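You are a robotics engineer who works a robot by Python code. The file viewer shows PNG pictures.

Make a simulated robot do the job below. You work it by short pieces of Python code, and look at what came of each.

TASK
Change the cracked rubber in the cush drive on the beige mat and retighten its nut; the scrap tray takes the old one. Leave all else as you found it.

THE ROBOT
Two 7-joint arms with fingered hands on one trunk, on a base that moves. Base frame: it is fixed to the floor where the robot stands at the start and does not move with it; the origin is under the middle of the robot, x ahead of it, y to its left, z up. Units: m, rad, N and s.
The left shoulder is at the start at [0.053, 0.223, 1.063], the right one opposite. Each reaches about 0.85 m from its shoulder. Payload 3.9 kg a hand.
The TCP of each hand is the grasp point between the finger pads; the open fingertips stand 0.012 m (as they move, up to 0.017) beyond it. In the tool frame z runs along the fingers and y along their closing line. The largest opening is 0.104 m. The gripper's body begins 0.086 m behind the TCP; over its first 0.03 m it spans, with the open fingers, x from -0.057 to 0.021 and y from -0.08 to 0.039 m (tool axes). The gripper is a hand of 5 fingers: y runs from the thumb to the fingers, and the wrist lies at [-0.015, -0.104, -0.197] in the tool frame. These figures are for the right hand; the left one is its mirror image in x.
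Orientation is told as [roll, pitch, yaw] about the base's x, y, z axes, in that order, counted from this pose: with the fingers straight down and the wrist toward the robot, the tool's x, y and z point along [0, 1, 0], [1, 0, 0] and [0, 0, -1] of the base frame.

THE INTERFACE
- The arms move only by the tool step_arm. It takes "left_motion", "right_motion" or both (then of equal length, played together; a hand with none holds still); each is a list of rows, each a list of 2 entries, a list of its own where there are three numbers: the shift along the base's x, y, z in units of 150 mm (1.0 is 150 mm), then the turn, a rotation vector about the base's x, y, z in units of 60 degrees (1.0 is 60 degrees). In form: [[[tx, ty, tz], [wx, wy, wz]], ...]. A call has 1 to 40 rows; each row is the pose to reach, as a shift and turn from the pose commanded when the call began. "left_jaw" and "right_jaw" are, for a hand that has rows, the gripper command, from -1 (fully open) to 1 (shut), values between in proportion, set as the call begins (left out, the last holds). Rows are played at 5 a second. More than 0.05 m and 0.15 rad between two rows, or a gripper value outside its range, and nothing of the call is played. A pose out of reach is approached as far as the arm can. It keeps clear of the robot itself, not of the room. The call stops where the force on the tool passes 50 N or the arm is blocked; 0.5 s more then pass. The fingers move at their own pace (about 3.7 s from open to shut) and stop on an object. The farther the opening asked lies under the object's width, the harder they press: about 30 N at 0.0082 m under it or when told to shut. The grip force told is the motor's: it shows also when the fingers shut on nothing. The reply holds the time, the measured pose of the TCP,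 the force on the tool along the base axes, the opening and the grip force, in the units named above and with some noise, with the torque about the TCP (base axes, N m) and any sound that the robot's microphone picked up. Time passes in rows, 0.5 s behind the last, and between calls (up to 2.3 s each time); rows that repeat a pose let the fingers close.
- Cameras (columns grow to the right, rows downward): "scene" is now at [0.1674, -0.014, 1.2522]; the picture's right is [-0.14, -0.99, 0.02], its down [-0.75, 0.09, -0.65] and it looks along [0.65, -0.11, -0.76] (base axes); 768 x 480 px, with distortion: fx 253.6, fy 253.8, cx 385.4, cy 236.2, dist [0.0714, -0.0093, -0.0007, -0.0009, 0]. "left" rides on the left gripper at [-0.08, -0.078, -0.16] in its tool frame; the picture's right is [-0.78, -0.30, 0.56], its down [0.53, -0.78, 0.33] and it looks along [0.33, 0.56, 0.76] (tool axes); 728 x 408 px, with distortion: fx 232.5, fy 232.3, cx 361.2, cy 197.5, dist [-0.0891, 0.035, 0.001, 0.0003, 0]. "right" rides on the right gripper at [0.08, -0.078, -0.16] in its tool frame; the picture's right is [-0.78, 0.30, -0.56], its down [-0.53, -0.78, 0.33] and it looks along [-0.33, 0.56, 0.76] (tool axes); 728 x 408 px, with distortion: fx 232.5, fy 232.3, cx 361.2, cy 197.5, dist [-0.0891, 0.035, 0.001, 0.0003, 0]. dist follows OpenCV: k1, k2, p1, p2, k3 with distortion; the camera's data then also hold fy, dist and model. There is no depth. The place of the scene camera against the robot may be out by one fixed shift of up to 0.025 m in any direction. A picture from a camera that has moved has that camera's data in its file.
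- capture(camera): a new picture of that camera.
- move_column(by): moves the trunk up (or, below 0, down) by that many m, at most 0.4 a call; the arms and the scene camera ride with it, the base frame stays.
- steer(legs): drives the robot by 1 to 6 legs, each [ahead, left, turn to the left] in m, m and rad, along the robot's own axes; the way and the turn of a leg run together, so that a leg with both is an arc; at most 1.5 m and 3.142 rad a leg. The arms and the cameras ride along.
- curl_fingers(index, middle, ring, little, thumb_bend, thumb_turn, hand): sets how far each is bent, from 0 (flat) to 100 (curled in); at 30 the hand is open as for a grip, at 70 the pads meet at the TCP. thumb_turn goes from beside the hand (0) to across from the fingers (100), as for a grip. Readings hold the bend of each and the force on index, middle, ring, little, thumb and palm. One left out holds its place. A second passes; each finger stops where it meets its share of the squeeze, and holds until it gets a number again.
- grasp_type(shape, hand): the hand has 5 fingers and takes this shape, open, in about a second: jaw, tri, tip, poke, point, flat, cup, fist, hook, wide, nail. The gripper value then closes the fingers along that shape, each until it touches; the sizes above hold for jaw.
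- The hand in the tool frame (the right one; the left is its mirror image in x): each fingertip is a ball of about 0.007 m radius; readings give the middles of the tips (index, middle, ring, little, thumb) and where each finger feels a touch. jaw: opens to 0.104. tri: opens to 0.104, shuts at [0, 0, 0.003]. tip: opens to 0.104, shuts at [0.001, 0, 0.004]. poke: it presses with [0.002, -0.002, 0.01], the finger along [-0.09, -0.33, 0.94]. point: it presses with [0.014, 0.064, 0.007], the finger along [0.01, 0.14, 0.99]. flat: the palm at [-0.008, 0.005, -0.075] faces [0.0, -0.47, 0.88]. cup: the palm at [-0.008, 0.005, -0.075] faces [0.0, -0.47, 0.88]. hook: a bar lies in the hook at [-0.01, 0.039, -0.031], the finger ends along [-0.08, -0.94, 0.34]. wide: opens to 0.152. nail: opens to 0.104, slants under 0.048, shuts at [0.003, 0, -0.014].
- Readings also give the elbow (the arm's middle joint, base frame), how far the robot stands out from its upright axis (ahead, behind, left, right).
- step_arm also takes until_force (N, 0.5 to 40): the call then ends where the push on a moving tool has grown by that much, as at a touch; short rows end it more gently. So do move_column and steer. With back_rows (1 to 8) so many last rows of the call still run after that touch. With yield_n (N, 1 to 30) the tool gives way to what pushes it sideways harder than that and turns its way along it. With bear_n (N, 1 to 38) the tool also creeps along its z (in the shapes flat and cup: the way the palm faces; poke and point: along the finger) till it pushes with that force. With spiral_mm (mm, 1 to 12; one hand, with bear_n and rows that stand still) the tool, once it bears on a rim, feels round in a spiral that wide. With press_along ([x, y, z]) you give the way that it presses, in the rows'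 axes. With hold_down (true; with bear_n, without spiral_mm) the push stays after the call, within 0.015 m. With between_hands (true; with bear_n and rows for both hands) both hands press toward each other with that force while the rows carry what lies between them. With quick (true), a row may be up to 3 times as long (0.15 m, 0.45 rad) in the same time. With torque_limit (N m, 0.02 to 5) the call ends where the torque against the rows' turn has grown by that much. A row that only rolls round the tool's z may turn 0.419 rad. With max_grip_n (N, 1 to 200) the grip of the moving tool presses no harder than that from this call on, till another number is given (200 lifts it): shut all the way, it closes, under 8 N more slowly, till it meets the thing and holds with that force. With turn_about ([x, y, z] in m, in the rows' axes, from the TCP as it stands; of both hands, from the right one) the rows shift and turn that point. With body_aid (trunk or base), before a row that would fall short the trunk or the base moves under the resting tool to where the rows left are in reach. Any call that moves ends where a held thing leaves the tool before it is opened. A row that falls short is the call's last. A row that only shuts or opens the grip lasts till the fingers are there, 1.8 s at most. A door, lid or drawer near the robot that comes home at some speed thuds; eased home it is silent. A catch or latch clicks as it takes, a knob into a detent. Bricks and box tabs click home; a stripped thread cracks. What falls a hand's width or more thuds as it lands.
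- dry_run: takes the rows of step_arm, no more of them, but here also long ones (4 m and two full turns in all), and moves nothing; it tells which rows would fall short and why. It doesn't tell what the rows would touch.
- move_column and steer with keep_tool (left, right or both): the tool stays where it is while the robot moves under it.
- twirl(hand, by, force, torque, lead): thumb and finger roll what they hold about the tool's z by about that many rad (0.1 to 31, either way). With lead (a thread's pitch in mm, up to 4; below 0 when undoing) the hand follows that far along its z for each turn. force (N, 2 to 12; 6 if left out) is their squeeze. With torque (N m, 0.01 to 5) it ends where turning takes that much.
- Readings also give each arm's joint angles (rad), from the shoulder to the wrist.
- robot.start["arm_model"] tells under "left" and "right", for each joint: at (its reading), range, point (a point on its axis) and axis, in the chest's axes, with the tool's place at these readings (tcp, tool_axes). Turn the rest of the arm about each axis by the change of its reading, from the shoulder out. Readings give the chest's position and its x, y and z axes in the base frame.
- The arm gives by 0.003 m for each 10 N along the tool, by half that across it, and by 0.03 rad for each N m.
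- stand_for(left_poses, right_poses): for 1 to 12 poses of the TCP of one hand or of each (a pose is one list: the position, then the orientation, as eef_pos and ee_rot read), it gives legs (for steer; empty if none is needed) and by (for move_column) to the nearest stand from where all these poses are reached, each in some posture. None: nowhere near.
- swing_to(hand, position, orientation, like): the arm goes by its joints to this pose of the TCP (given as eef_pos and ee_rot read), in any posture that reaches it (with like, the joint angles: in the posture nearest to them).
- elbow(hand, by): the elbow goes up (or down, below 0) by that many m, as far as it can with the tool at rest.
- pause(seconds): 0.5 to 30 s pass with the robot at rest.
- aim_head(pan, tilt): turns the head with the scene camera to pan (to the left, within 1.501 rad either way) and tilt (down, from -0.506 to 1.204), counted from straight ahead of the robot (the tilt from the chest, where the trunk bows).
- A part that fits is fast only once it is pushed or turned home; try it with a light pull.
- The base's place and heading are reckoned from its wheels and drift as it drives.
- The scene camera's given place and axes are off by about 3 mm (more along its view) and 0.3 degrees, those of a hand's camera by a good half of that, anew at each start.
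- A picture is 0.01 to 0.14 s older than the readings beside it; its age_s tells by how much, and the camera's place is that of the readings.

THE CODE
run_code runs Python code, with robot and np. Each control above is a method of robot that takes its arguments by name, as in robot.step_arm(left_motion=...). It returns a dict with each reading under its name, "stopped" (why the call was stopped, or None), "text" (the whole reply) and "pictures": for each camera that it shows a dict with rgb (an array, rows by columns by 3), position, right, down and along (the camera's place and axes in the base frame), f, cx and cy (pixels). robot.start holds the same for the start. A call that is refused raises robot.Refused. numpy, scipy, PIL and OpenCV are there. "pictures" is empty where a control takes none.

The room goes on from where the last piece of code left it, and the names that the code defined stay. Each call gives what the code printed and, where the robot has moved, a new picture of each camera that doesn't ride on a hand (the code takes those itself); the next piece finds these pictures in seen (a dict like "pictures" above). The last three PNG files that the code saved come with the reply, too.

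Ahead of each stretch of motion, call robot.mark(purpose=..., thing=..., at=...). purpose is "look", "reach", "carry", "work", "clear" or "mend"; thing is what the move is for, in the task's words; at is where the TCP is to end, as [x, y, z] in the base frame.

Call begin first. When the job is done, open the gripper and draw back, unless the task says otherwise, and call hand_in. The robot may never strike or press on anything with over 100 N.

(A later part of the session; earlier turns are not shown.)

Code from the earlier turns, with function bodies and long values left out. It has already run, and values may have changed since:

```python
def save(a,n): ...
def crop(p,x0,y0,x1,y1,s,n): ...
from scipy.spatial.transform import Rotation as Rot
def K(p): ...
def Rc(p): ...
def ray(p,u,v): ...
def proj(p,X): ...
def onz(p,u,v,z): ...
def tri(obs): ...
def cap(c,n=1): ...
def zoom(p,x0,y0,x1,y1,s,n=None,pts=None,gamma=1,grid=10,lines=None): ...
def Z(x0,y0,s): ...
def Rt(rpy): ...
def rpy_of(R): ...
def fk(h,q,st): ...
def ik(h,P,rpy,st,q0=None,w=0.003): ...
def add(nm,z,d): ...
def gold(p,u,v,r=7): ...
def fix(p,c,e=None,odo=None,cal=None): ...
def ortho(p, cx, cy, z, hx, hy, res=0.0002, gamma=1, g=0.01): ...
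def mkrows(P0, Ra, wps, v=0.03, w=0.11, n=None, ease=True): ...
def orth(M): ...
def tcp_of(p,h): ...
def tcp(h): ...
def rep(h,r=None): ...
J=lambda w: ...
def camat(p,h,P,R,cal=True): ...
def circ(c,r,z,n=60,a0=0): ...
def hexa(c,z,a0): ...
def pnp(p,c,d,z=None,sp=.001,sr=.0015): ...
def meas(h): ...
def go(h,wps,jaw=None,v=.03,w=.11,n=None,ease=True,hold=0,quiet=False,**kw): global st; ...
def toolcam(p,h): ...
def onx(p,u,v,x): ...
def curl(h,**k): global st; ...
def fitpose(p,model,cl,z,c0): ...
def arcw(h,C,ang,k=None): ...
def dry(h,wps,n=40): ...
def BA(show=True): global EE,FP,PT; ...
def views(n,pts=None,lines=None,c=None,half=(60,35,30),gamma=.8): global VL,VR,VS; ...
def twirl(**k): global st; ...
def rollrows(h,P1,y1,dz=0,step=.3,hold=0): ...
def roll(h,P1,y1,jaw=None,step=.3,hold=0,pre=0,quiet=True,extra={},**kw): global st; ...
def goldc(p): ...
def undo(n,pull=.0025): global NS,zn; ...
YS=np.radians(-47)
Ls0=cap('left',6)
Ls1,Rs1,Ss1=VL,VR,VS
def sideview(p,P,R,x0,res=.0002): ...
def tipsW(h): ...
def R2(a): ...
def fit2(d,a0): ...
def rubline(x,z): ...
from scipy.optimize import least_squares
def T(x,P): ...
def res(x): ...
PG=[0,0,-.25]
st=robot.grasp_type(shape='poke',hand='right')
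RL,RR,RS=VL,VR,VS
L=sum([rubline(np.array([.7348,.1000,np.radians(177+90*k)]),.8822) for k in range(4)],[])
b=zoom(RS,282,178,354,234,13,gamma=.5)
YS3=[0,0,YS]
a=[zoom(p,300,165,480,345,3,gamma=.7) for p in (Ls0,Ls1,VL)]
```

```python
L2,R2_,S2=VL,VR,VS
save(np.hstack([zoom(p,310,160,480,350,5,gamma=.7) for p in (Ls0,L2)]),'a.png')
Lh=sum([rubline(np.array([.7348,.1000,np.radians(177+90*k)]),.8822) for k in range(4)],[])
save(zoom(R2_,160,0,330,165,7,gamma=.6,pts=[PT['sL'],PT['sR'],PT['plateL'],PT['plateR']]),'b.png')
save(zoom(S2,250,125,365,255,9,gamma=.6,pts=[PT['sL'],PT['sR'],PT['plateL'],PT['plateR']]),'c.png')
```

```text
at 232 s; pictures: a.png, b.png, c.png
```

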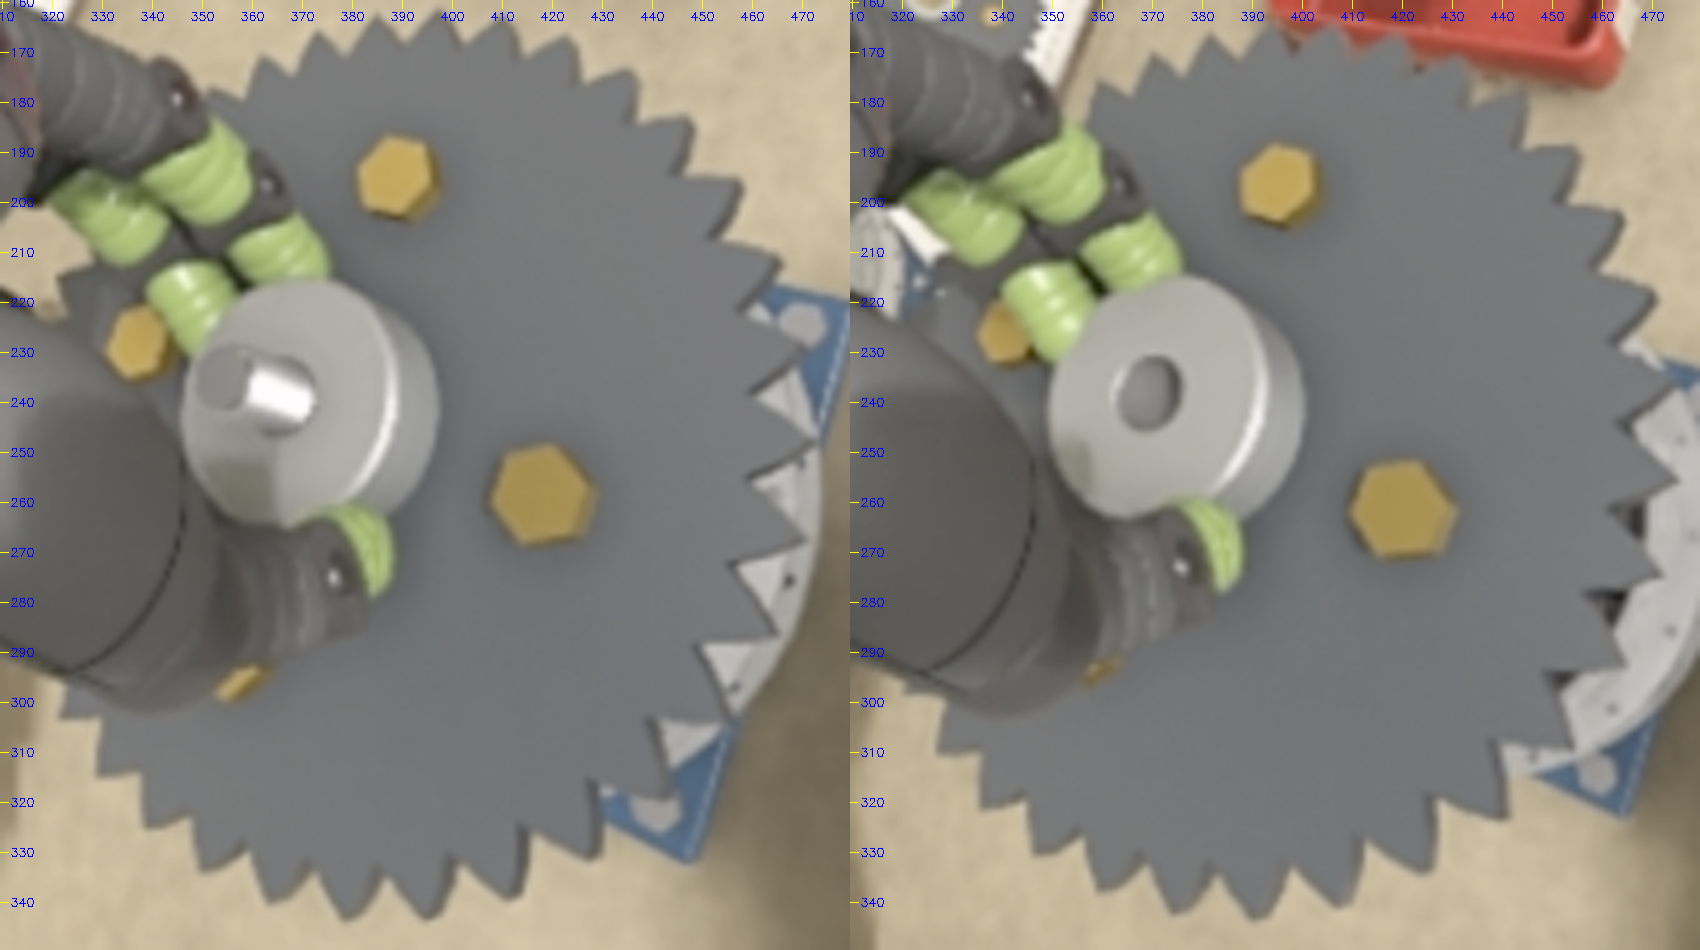

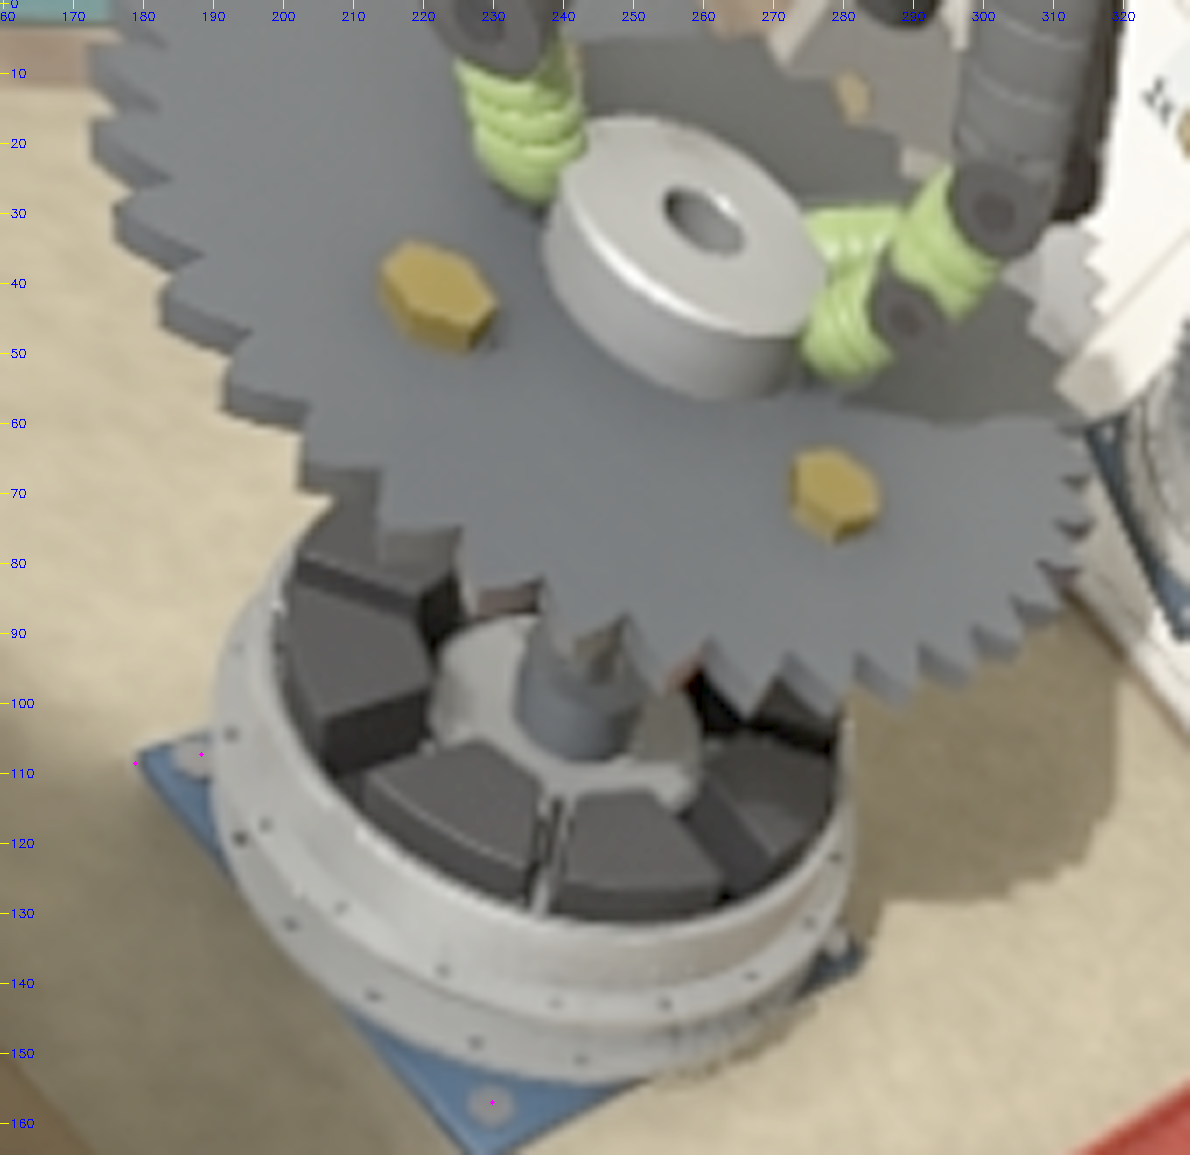

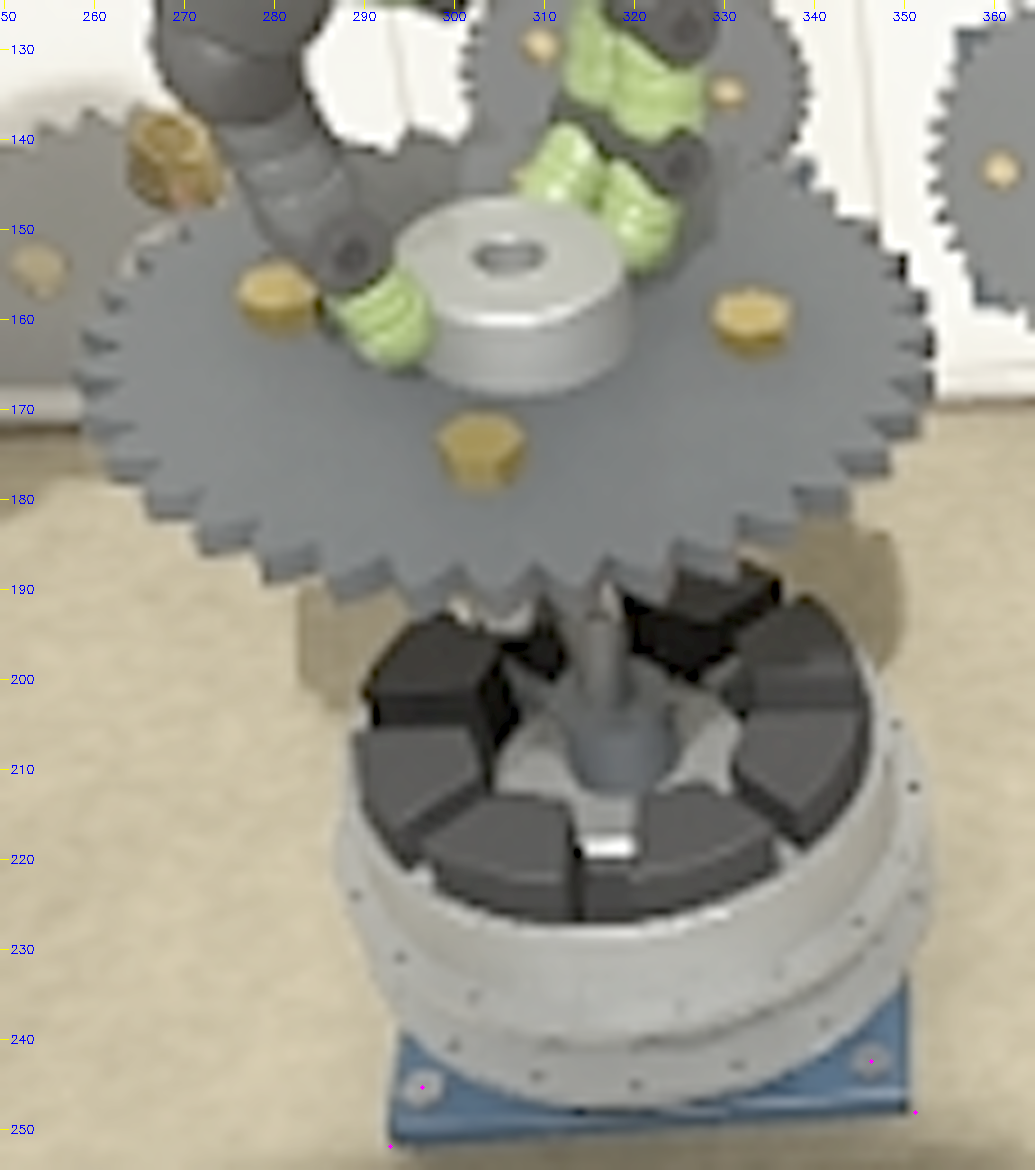

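```python
zl=Z(310,160,5);zr=Z(160,0,7);zs=Z(250,125,9)
PT['hole']=np.array([.7347,.1001,.9112])
L0f=pnp(Ls0 if False else dict(Ls0),'L',{'bR':(396,177),'bF':(540,494),'bB':(137,343),'hole':(279,394)},zl) if False else Ls0
for k,v in {'bR':(396,177),'bF':(540,494),'bB':(137,343),'hole':(279,394)}.items(): print(k,np.round(proj(Ls0,PT[k])[0]-zl(*v),1),onz(Ls0,*zl(*v),PT[k][2]))
t0={1:(263,57),2:(319,32),3:(378,18),5:(503,19),6:(567,38),7:(629,71),8:(686,118),9:(736,179),10:(775,258),11:(803,347),12:(815,443),13:(807,540),14:(777,637),15:(730,724),16:(666,797),17:(592,857),18:(510,899),19:(427,920),20:(346,921),21:(269,905),22:(202,872),23:(145,828),24:(97,776)}
t1={1:(303,56),2:(360,36),3:(421,27),5:(548,36),6:(610,58),7:(668,93),8:(723,146),9:(767,212),10:(800,292),11:(824,386),12:(829,480),13:(812,577),14:(775,668),15:(719,750),16:(652,817),17:(573,872),18:(490,906),19:(405,921),20:(324,915),21:(249,893),22:(184,855),23:(131,809),24:(88,753)}
for k,v in t0.items():
    X=onz(Ls0,*zl(*v),.8967)[:2]-PT['hole'][:2];print(k,round(np.hypot(*X),4),round(np.degrees(np.arctan2(X[1],X[0])),1),end=' | ')
```

```text
bR [-2.3  0.5] [0.7307 0.0565 0.9014]
bF [-2.7  1.2] [0.69   0.1009 0.9014]
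bB [-1.9  0.5] [0.7756 0.0973 0.9014]
hole [-1.9  1.4] [0.7333 0.0986 0.9112]
1 0.0758 -59.8 | 2 0.0765 -69.8 | 3 0.0768 -79.8 | 5 0.0779 -99.4 | 6 0.0784 -109.3 | 7 0.0789 -119.1 | 8 0.0792 -128.7 | 9 0.0796 -138.3 | 10 0.0795 -148.3 | 11 0.08 -158.2 | 12 0.0805 -167.8 | 13 0.0807 -177.0 | 14 0.0804 173.4 | 15 0.0799 164.1 | 16 0.0791 154.6 | 17 0.0786 144.9 | 18 0.0781 134.8 | 19 0.0777 124.9 | 20 0.0771 114.9 | 21 0.0767 104.6 | 22 0.0759 94.5 | 23 0.0752 84.3 | 24 0.0749 73.9 |
at 232 s; pictures: none, as the robot has not moved
```

```python
H0=PT['hole']
def tooth(k,r=.078,ph=-57.7,z=.896): a=np.radians(ph-10*(k-1));return np.array([H0[0]+r*np.cos(a),H0[1]+r*np.sin(a),z])
def TS(x,P): return (np.atleast_2d(P)-H0)@Rot.from_rotvec(x[3:6]).as_matrix().T+H0+x[:3]
def fitL(p,t,b,free=False,par=None):
    def res(x):
        q=x[6:] if free else par
        X=np.array([tooth(k,*q) for k in t]+[PT[k] for k in b]);uv=np.array([zl(*v) for v in list(t.values())+list(b.values())])
        w=np.r_[np.ones(len(t)),2*np.ones(len(b))][:,None]
        return ((proj(p,TS(x,X))-uv)*w).ravel()
    s=least_squares(res,np.r_[0,0,.04,0,0,0,[.078,-57.7,.896] if free else []],x_scale='jac');print(np.round(s.x[:3],4),np.round(np.degrees(s.x[3:6]),2),s.x[6:],np.std(s.fun));return s.x
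xa=fitL(Ls0,t0,{'bR':(396,177),'bF':(540,494),'bB':(137,343),'hole':(279,394)},True)
xb=fitL(L2,t1,{'bR':(428,185),'bF':(550,510),'hole':(298,394)},par=xa[6:])
print('Ls0 pos',Ls0['position'],'L2',L2['position'], 'nominal seated',camat(L2,'left',np.array([.7349,.0999,.909]),Rt(YS3))['position'])
xa2=fitL(camat(L2,'left',np.array([.7349,.0999,.909]),Rt(YS3)),t0,{'bR':(396,177),'bF':(540,494),'bB':(137,343),'hole':(279,394)},par=xa[6:])
xb2=fitL(camat(L2,'left',np.array([.7349,.0999,.909]),Rt(YS3)),t1,{'bR':(428,185),'bF':(550,510),'hole':(298,394)},par=xa[6:])
oR={'hole':(705,221),'bF':(438,284),'bR':(834,487)};oS={'hole':(508,257),'bL':(275,287),'bF':(481,440),'bR':(751,313)}
dR=np.mean([proj(R2_,PT[k])[0]-zr(*v) for k,v in {'sR':(490,1103),'sL':(197,757)}.items()],0);dS=np.mean([proj(S2,PT[k])[0]-zs(*v) for k,v in {'sL':(421,1086),'sR':(871,1059)}.items()],0);print(dR,dS)
def res(x): return np.r_[np.ravel([proj(R2_,TS(x,PT[k]))[0]-dR-zr(*v) for k,v in oR.items()]),np.ravel([proj(S2,TS(x,PT[k]))[0]-dS-zs(*v) for k,v in oS.items()])]
s=least_squares(res,np.r_[0,0,.08,0,0,0]);print(np.round(s.x[:3],4),np.degrees(s.x[3:]),np.round(s.fun,1))
```

```text
[-0.001  -0.0012 -0.0013] [ 0.3  -0.69  0.14] [  0.0783 -57.6212   0.8945] 0.47843225176085563
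[-0.0027 -0.003   0.0827] [ 2.66 -1.15 -3.52] [] 0.4874385701917715
Ls0 pos [0.6229 0.102  1.0685] L2 [0.6218 0.1012 1.1549] nominal seated [0.6231 0.1028 1.0689]
[-0.0005 -0.0003 -0.0007] [ 0.37 -0.83  0.11] [] 0.4774114985849115
[-0.0017 -0.0017 -0.0035] [ 2.62 -1.05 -3.63] [] 0.4874385730506683
[ 0.4094 -0.3041] [0.0886 0.1599]
[-0.002  -0.0014  0.0824] [ 3.2245  0.1416 -3.4159] [-0.4  0.3  0.1  0.2  0.  -0.1  0.1 -0.4  0.1 -0.1 -0.2 -0.3 -0.2  0.1]
at 232 s; pictures: none, as the robot has not moved
```

```python
PAR=xa[6:]
RSP=rpy_of(Rot.from_rotvec(np.radians([-2.6,.1,3.55])).as_matrix()@Rt(YS3));print(RSP)
go('left',[([.7362,.1013,.975],RSP),([.7362,.1013,.959],RSP)],v=.006,w=.02)
views('a.png',c=[.735,.1,.95],half=(110,70,55),gamma=.7);print(st['left_touch'])
L3,R3,S3=VL,VR,VS
X=[PT[k]+[0,0,.047] for k in('hole','bF','bR','bL')]+[tooth(k,*PAR)+[0,0,.047] for k in range(1,37)]+[PT['sL'],PT['sR']]
save(zoom(L3,310,160,480,350,5,gamma=.7,pts=X),'a.png')
save(zoom(R3,165,15,325,165,7,gamma=.6,pts=X),'b.png')
save(zoom(S3,255,140,365,255,9,gamma=.6,pts=X),'c.png')
```

```text
[-0.0332 -0.031  -0.7578]
t 234.6 STOP None
  left tcp [0.7359 0.1015 0.96  ] [-0.0304 -0.0273 -0.7603] read [0.736, 0.1001, 0.9604] [-0.029, -0.028, -0.758] cmd [0.7362 0.1013 0.959 ] [-0.0332 -0.031  -0.7578]
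  F [0.5, 0.4, -9.7] M [-0.02, -0.05, 0.02] w 0.0275 g 23.6 ff [12.9, 10.1, 0.1, 0.0, 23.0, 0.0]
   left_touch [[-0.0096, 0.019, 0.0036], [0.007, 0.0167, 0.0037], None, None, [-0.0008, -0.0213, 0.0027]]
   left joints allow a turn about the tool's z of [1.745, -2.793]
[[-0.0096, 0.019, 0.0036], [0.007, 0.0167, 0.0037], None, None, [-0.0008, -0.0213, 0.0027]]
at 235 s; pictures: scene, a.png, b.png, c.png
```

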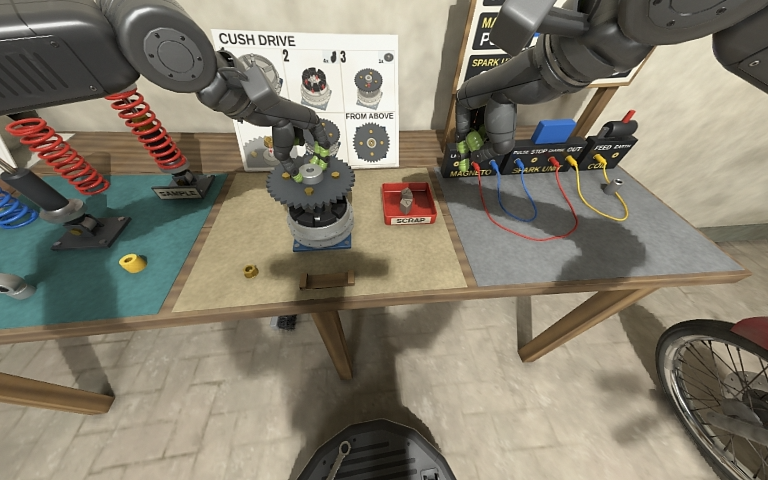

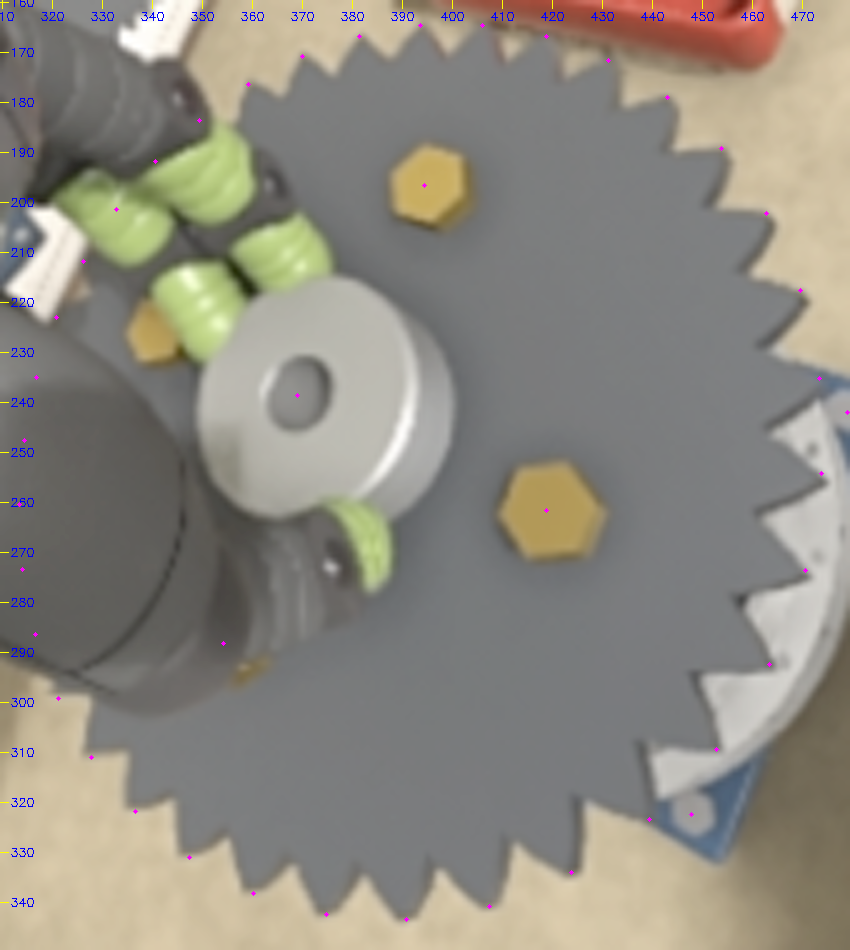

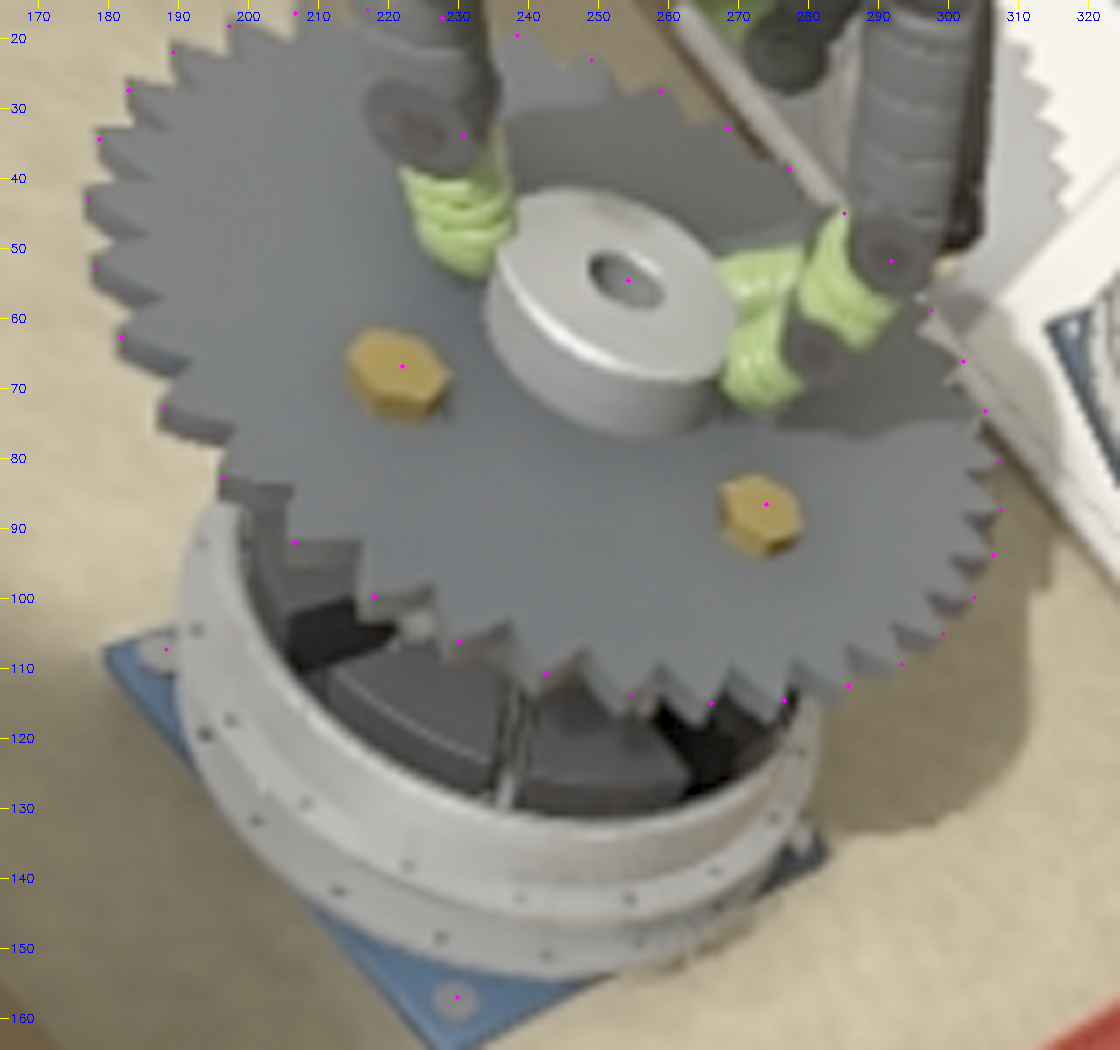

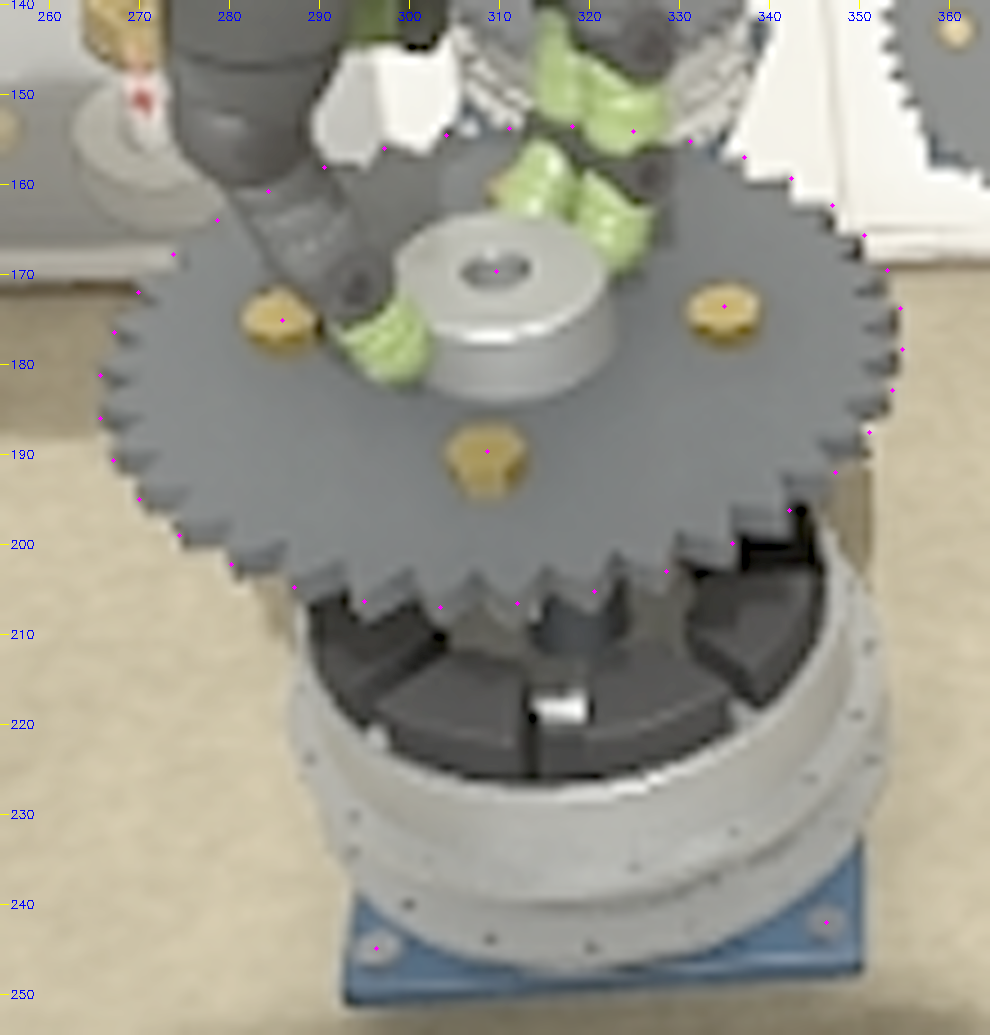

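```python
go('left',[([.7363,.1013,.932],RSP)],v=.003,ease=False,until_force=5)
print(st['left_touch'])
def spview():
    dz=meas('left')[0][2]-.913
    X=[PT[k]+[0,0,dz] for k in('hole','bF','bR','bL')]+[tooth(k,*PAR)+[0,0,dz] for k in range(1,37)]+[PT['sL'],PT['sR']]
    views('a.png',c=[.735,.1,.89+dz],half=(110,70,55),gamma=.6,pts=X)
spview()
```

```text
t 237.1 STOP None
  left tcp [0.7354 0.1015 0.9338] [-0.0307 -0.0273 -0.7593] read [0.7355, 0.101, 0.9318] [-0.03, -0.026, -0.76] cmd [0.7363 0.1013 0.932 ] [-0.0332 -0.031  -0.7578]
  F [0.8, -0.6, -9.7] M [0.03, -0.04, 0.0] w 0.0277 g 24.7 ff [13.6, 11.1, 0.1, 0.0, 23.0, 0.0]
   left_touch [[-0.009, 0.019, 0.004], [0.0066, 0.0162, 0.004], None, None, [-0.0008, -0.0216, 0.0026]]
   left joints allow a turn about the tool's z of [1.92, -2.967]
[[-0.009, 0.019, 0.004], [0.0066, 0.0162, 0.004], None, None, [-0.0008, -0.0216, 0.0026]]
at 237 s; pictures: scene, a.png
```

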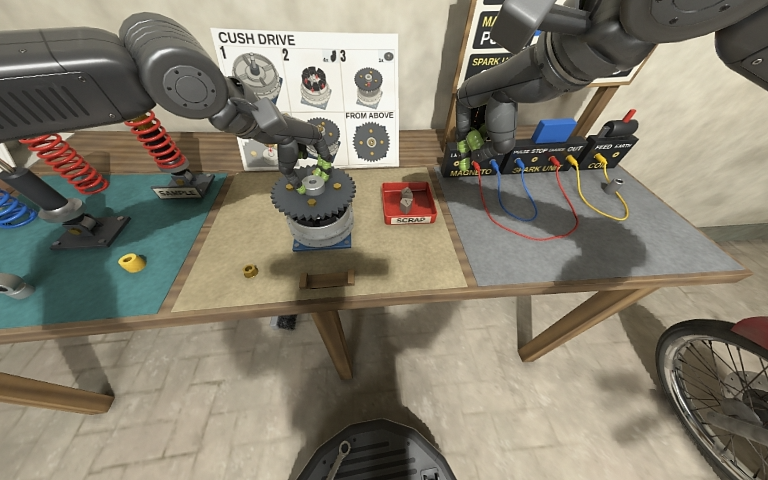

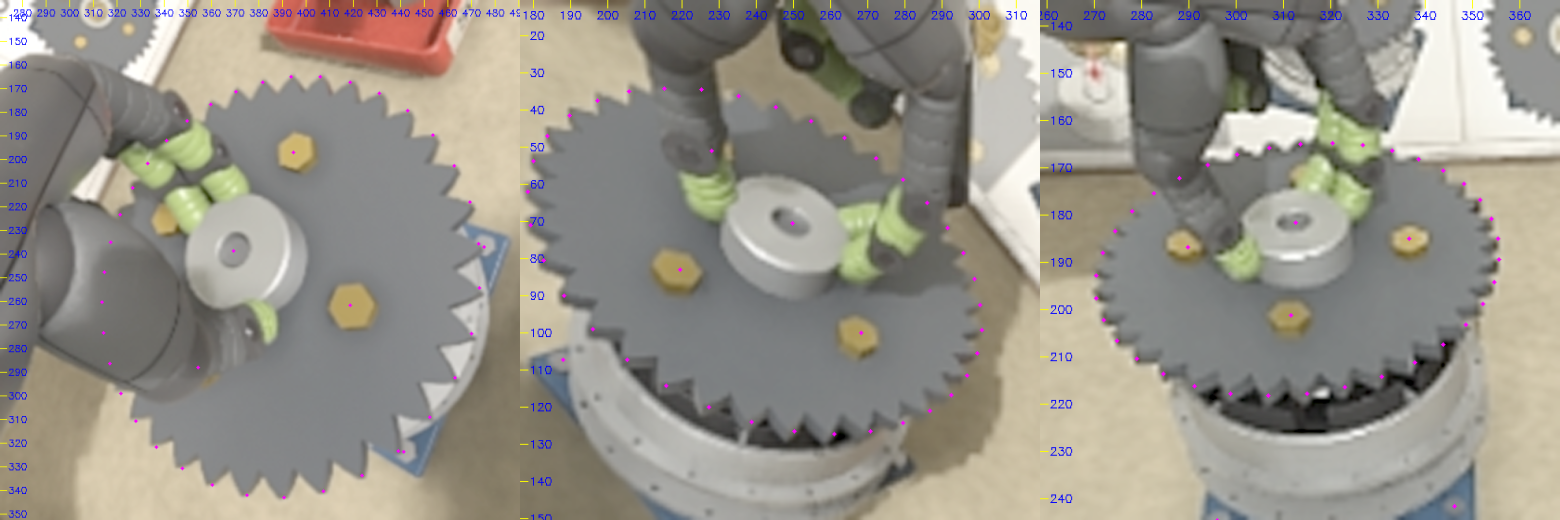

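```python
go('left',[([.7365,.1013,.909],RSP)],v=.0025,ease=False,until_force=12)
print(st['left_touch'])
spview()
X=[PT[k] for k in('hole','bF','bR','bL','stud')]+[tooth(k,*PAR) for k in range(1,37)]+[PT['sL'],PT['sR']]
views('b.png',c=[.735,.1,.89],half=(110,70,55),gamma=.6,pts=X)
```

```text
t 239.4 STOP None
  left tcp [0.7362 0.1009 0.912 ] [-0.0292 -0.03   -0.7604] read [0.7362, 0.1008, 0.9115] [-0.027, -0.03, -0.757] cmd [0.7365 0.1013 0.909 ] [-0.0332 -0.031  -0.7578]
  F [1.9, -0.1, -7.1] M [0.0, -0.02, -0.02] w 0.0277 g 23.5 ff [14.5, 10.3, 0.1, 0.1, 22.5, 0.0]
   left_touch [[-0.009, 0.0189, 0.0044], [0.0073, 0.0171, 0.0039], None, None, [-0.0015, -0.0208, 0.0032]]
   left joints allow a turn about the tool's z of [1.92, -2.967]
[[-0.009, 0.0189, 0.0044], [0.0073, 0.0171, 0.0039], None, None, [-0.0015, -0.0208, 0.0032]]
at 239 s; pictures: scene, a.png, b.png
```

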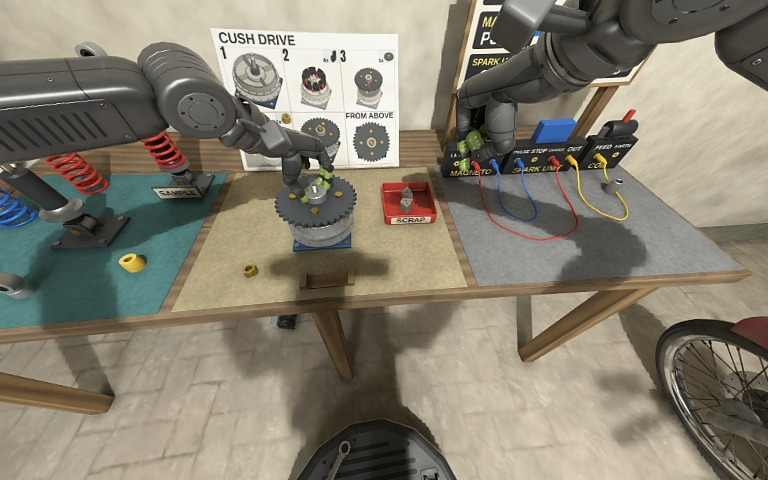

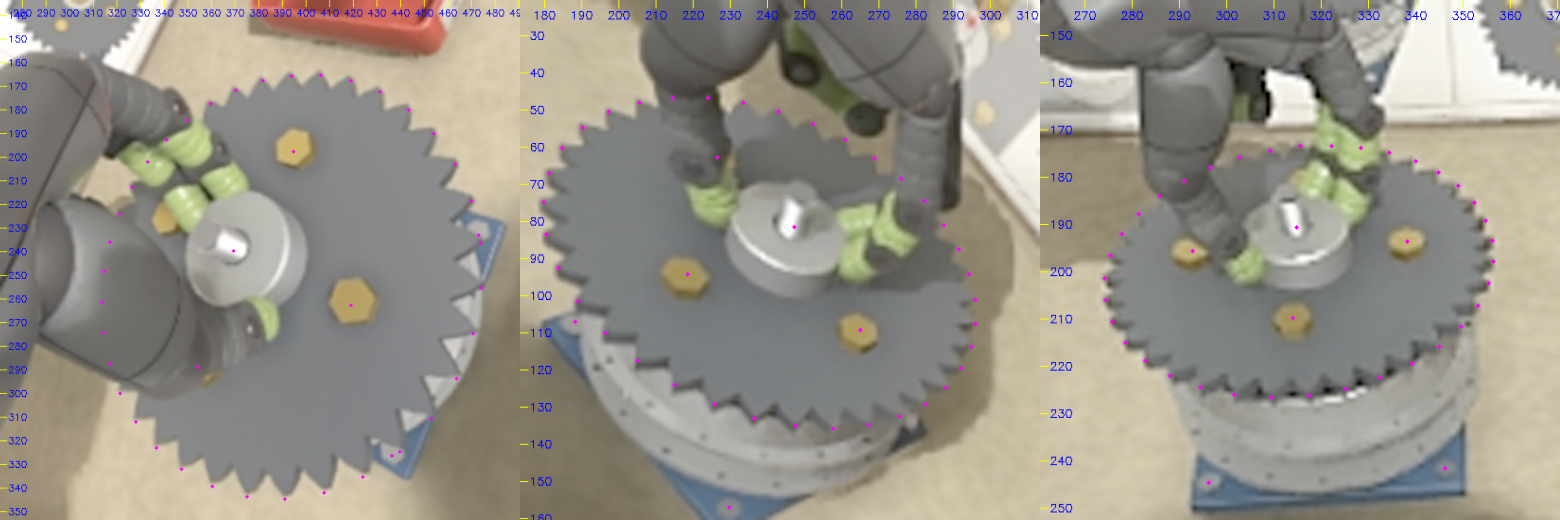

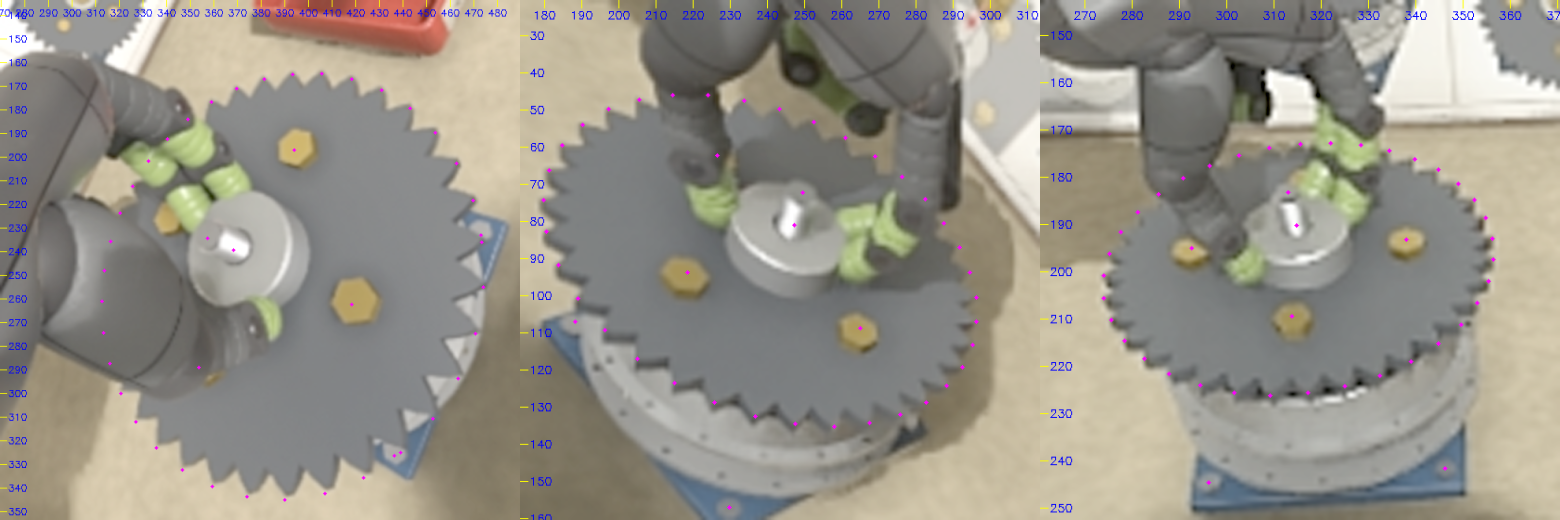

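```python
robot.mark(purpose='work',thing='sprocket',at=[.7367,.1013,.909])
go('left',[([.7368,.1013,.9045],RSP)],v=.0012,ease=False,until_force=12)
print(st['left_touch'],st['left_fingertips'])
views('b.png',c=[.735,.1,.89],half=(110,70,55),gamma=.6,pts=X)
```

```text
t 240.5 STOP None
  left tcp [0.7356 0.1014 0.9109] [-0.0298 -0.0297 -0.7607] read [0.7358, 0.1009, 0.9102] [-0.029, -0.028, -0.757] cmd [0.7368 0.1013 0.9045] [-0.0332 -0.031  -0.7578]
  F [0.2, 2.4, 4.0] M [0.01, 0.03, -0.04] w 0.028 g 24.2 ff [14.8, 10.0, 0.1, 0.0, 25.3, 0.1]
   left_touch [[-0.0089, 0.0198, 0.0035], [0.0071, 0.0164, 0.0037], None, None, [-0.0012, -0.0207, 0.0027]]
   left joints allow a turn about the tool's z of [1.92, -2.967]
[[-0.0089, 0.0198, 0.0035], [0.0071, 0.0164, 0.0037], None, None, [-0.0012, -0.0207, 0.0027]] [[-0.0086, 0.0229, 0.004], [0.0089, 0.0212, 0.0039], [0.0246, -0.0032, -0.0663], [0.0373, -0.0058, -0.0695], [-0.0008, -0.0254, 0.0032]]
at 240 s; pictures: scene, b.png
```

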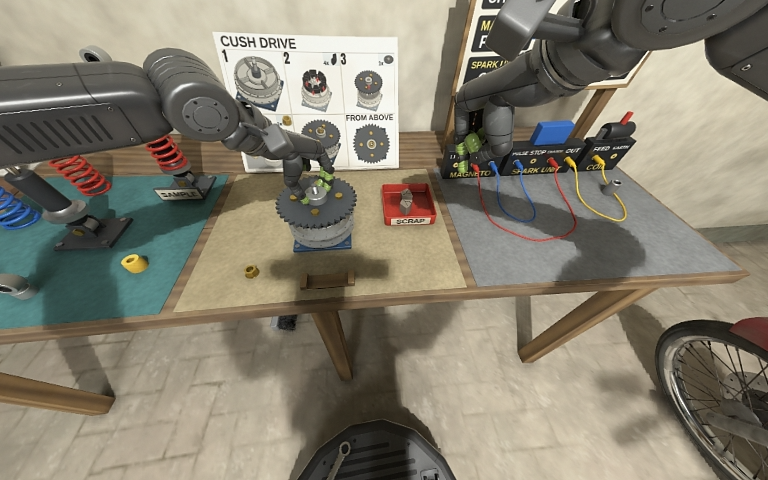

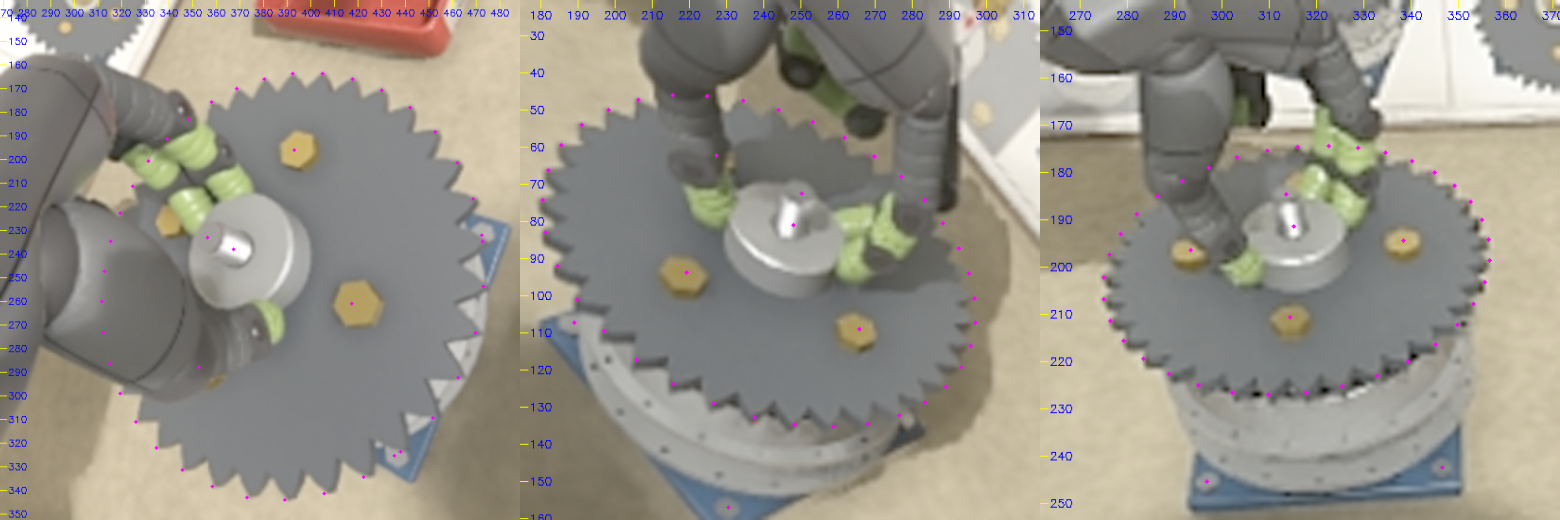

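```python
robot.mark(purpose='clear',thing='sprocket',at=[.73,.11,.96])
go('left',[([.7364,.1012,.9105],RSP)],jaw=J(.062),n=2,hold=2)
print(st['left_touch'],st['left_fingertips'])
if max(st['left_finger forces'])<1:
    robot.mark(purpose='reach',thing='nut',at=[.6351,.2343,.8168])
    go('left',[([.736,.102,.95],RSP),([.71,.15,.965],[0,0,-.55]),([.65,.225,.94],[0,0,-.12]),([.6351,.2343,.88],[0,0,0])],v=.025)
    st=robot.grasp_type(shape='tip',hand='left');rep('left')
    NM=np.array([.635,.2345])
    views('a.png',c=[*NM,.812],half=(30,20,14),gamma=.7,lines=[hexa(NM,.817,30),circ(NM,.013,.803)])
    views('b.png',c=[.735,.1,.89],half=(110,70,55),gamma=.6,pts=X)
```

```text
t 241.7 STOP None
  left tcp [0.7355 0.1013 0.9109] [-0.0309 -0.0262 -0.7596] read [0.7355, 0.1011, 0.9105] [-0.03, -0.026, -0.76] cmd [0.7364 0.1012 0.9105] [-0.0332 -0.031  -0.7578]
  F [0.2, 0.5, 0.0] M [-0.02, 0.02, -0.03] w 0.0601 g 0.1 ff [0.0, 0.0, 0.0, 0.0, 0.1, 0.0]
   left_mean force [0.08, 0.16, 0.01]
   right_mean force [-0.03, 0.17, 0.07]
   left joints allow a turn about the tool's z of [1.92, -2.967]
Traceback (most recent call last):
  File "code96", line 3, in <module>
    print(st['left_touch'],st['left_fingertips'])
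          ~~^^^^^^^^^^^^^^
KeyError: 'left_touch'
at 242 s; pictures: scene
```

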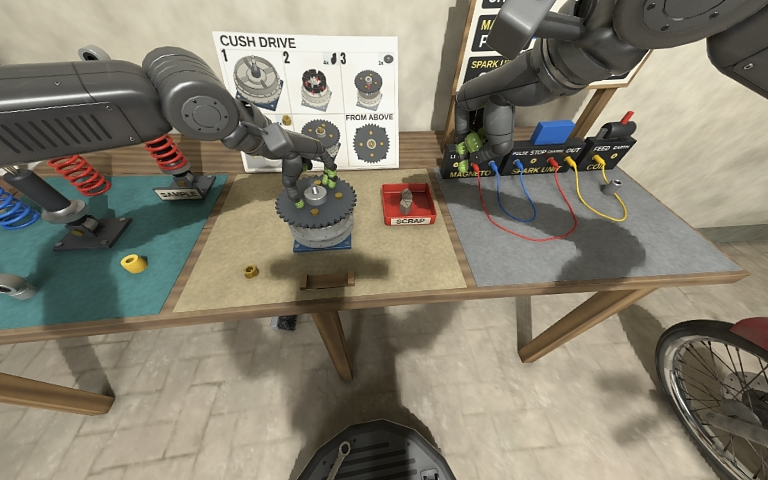

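```python
robot.mark(purpose='reach',thing='nut',at=[.6351,.2343,.8168])
go('left',[([.736,.102,.95],RSP),([.71,.15,.965],[0,0,-.55]),([.65,.225,.94],[0,0,-.12]),([.6351,.2343,.885],[0,0,0])],v=.025)
st=robot.grasp_type(shape='tip',hand='left');rep('left')
NM=np.array([.635,.2345])
views('b.png',c=[.735,.1,.89],half=(110,70,55),gamma=.6,pts=X)
views('a.png',c=[*NM,.812],half=(30,20,14),gamma=.7,lines=[hexa(NM,.817,30),circ(NM,.013,.803)])
```

```text
t 244.9 STOP None
  left tcp [0.633  0.2352 0.8857] [-0.0018  0.001  -0.0005] read [0.6337, 0.2338, 0.8854] [-0.002, 0.001, 0.0] cmd [0.6351 0.2343 0.885 ] [0. 0. 0.]
  F [0.2, -0.4, 0.2] M [0.0, 0.0, 0.04] w 0.0618 g 0.1 ff [0.1, 0.0, 0.0, 0.1, 0.1, 0.0]
   left joints allow a turn about the tool's z of [4.014, -2.094]
t 245.8 STOP None
  left tcp [0.6332 0.2349 0.8858] [-0.0014  0.0015 -0.0014] read [0.6339, 0.2335, 0.8855] [-0.002, 0.003, -0.002] cmd [0.6351 0.2343 0.885 ] [0. 0. 0.]
  F [0.4, 0.8, 0.3] M [-0.04, -0.01, -0.01] w 0.1014 g 0.3 ff [0.0, 0.0, 0.0, 0.0, 0.0, 0.0]
at 246 s; pictures: scene, b.png, a.png
```

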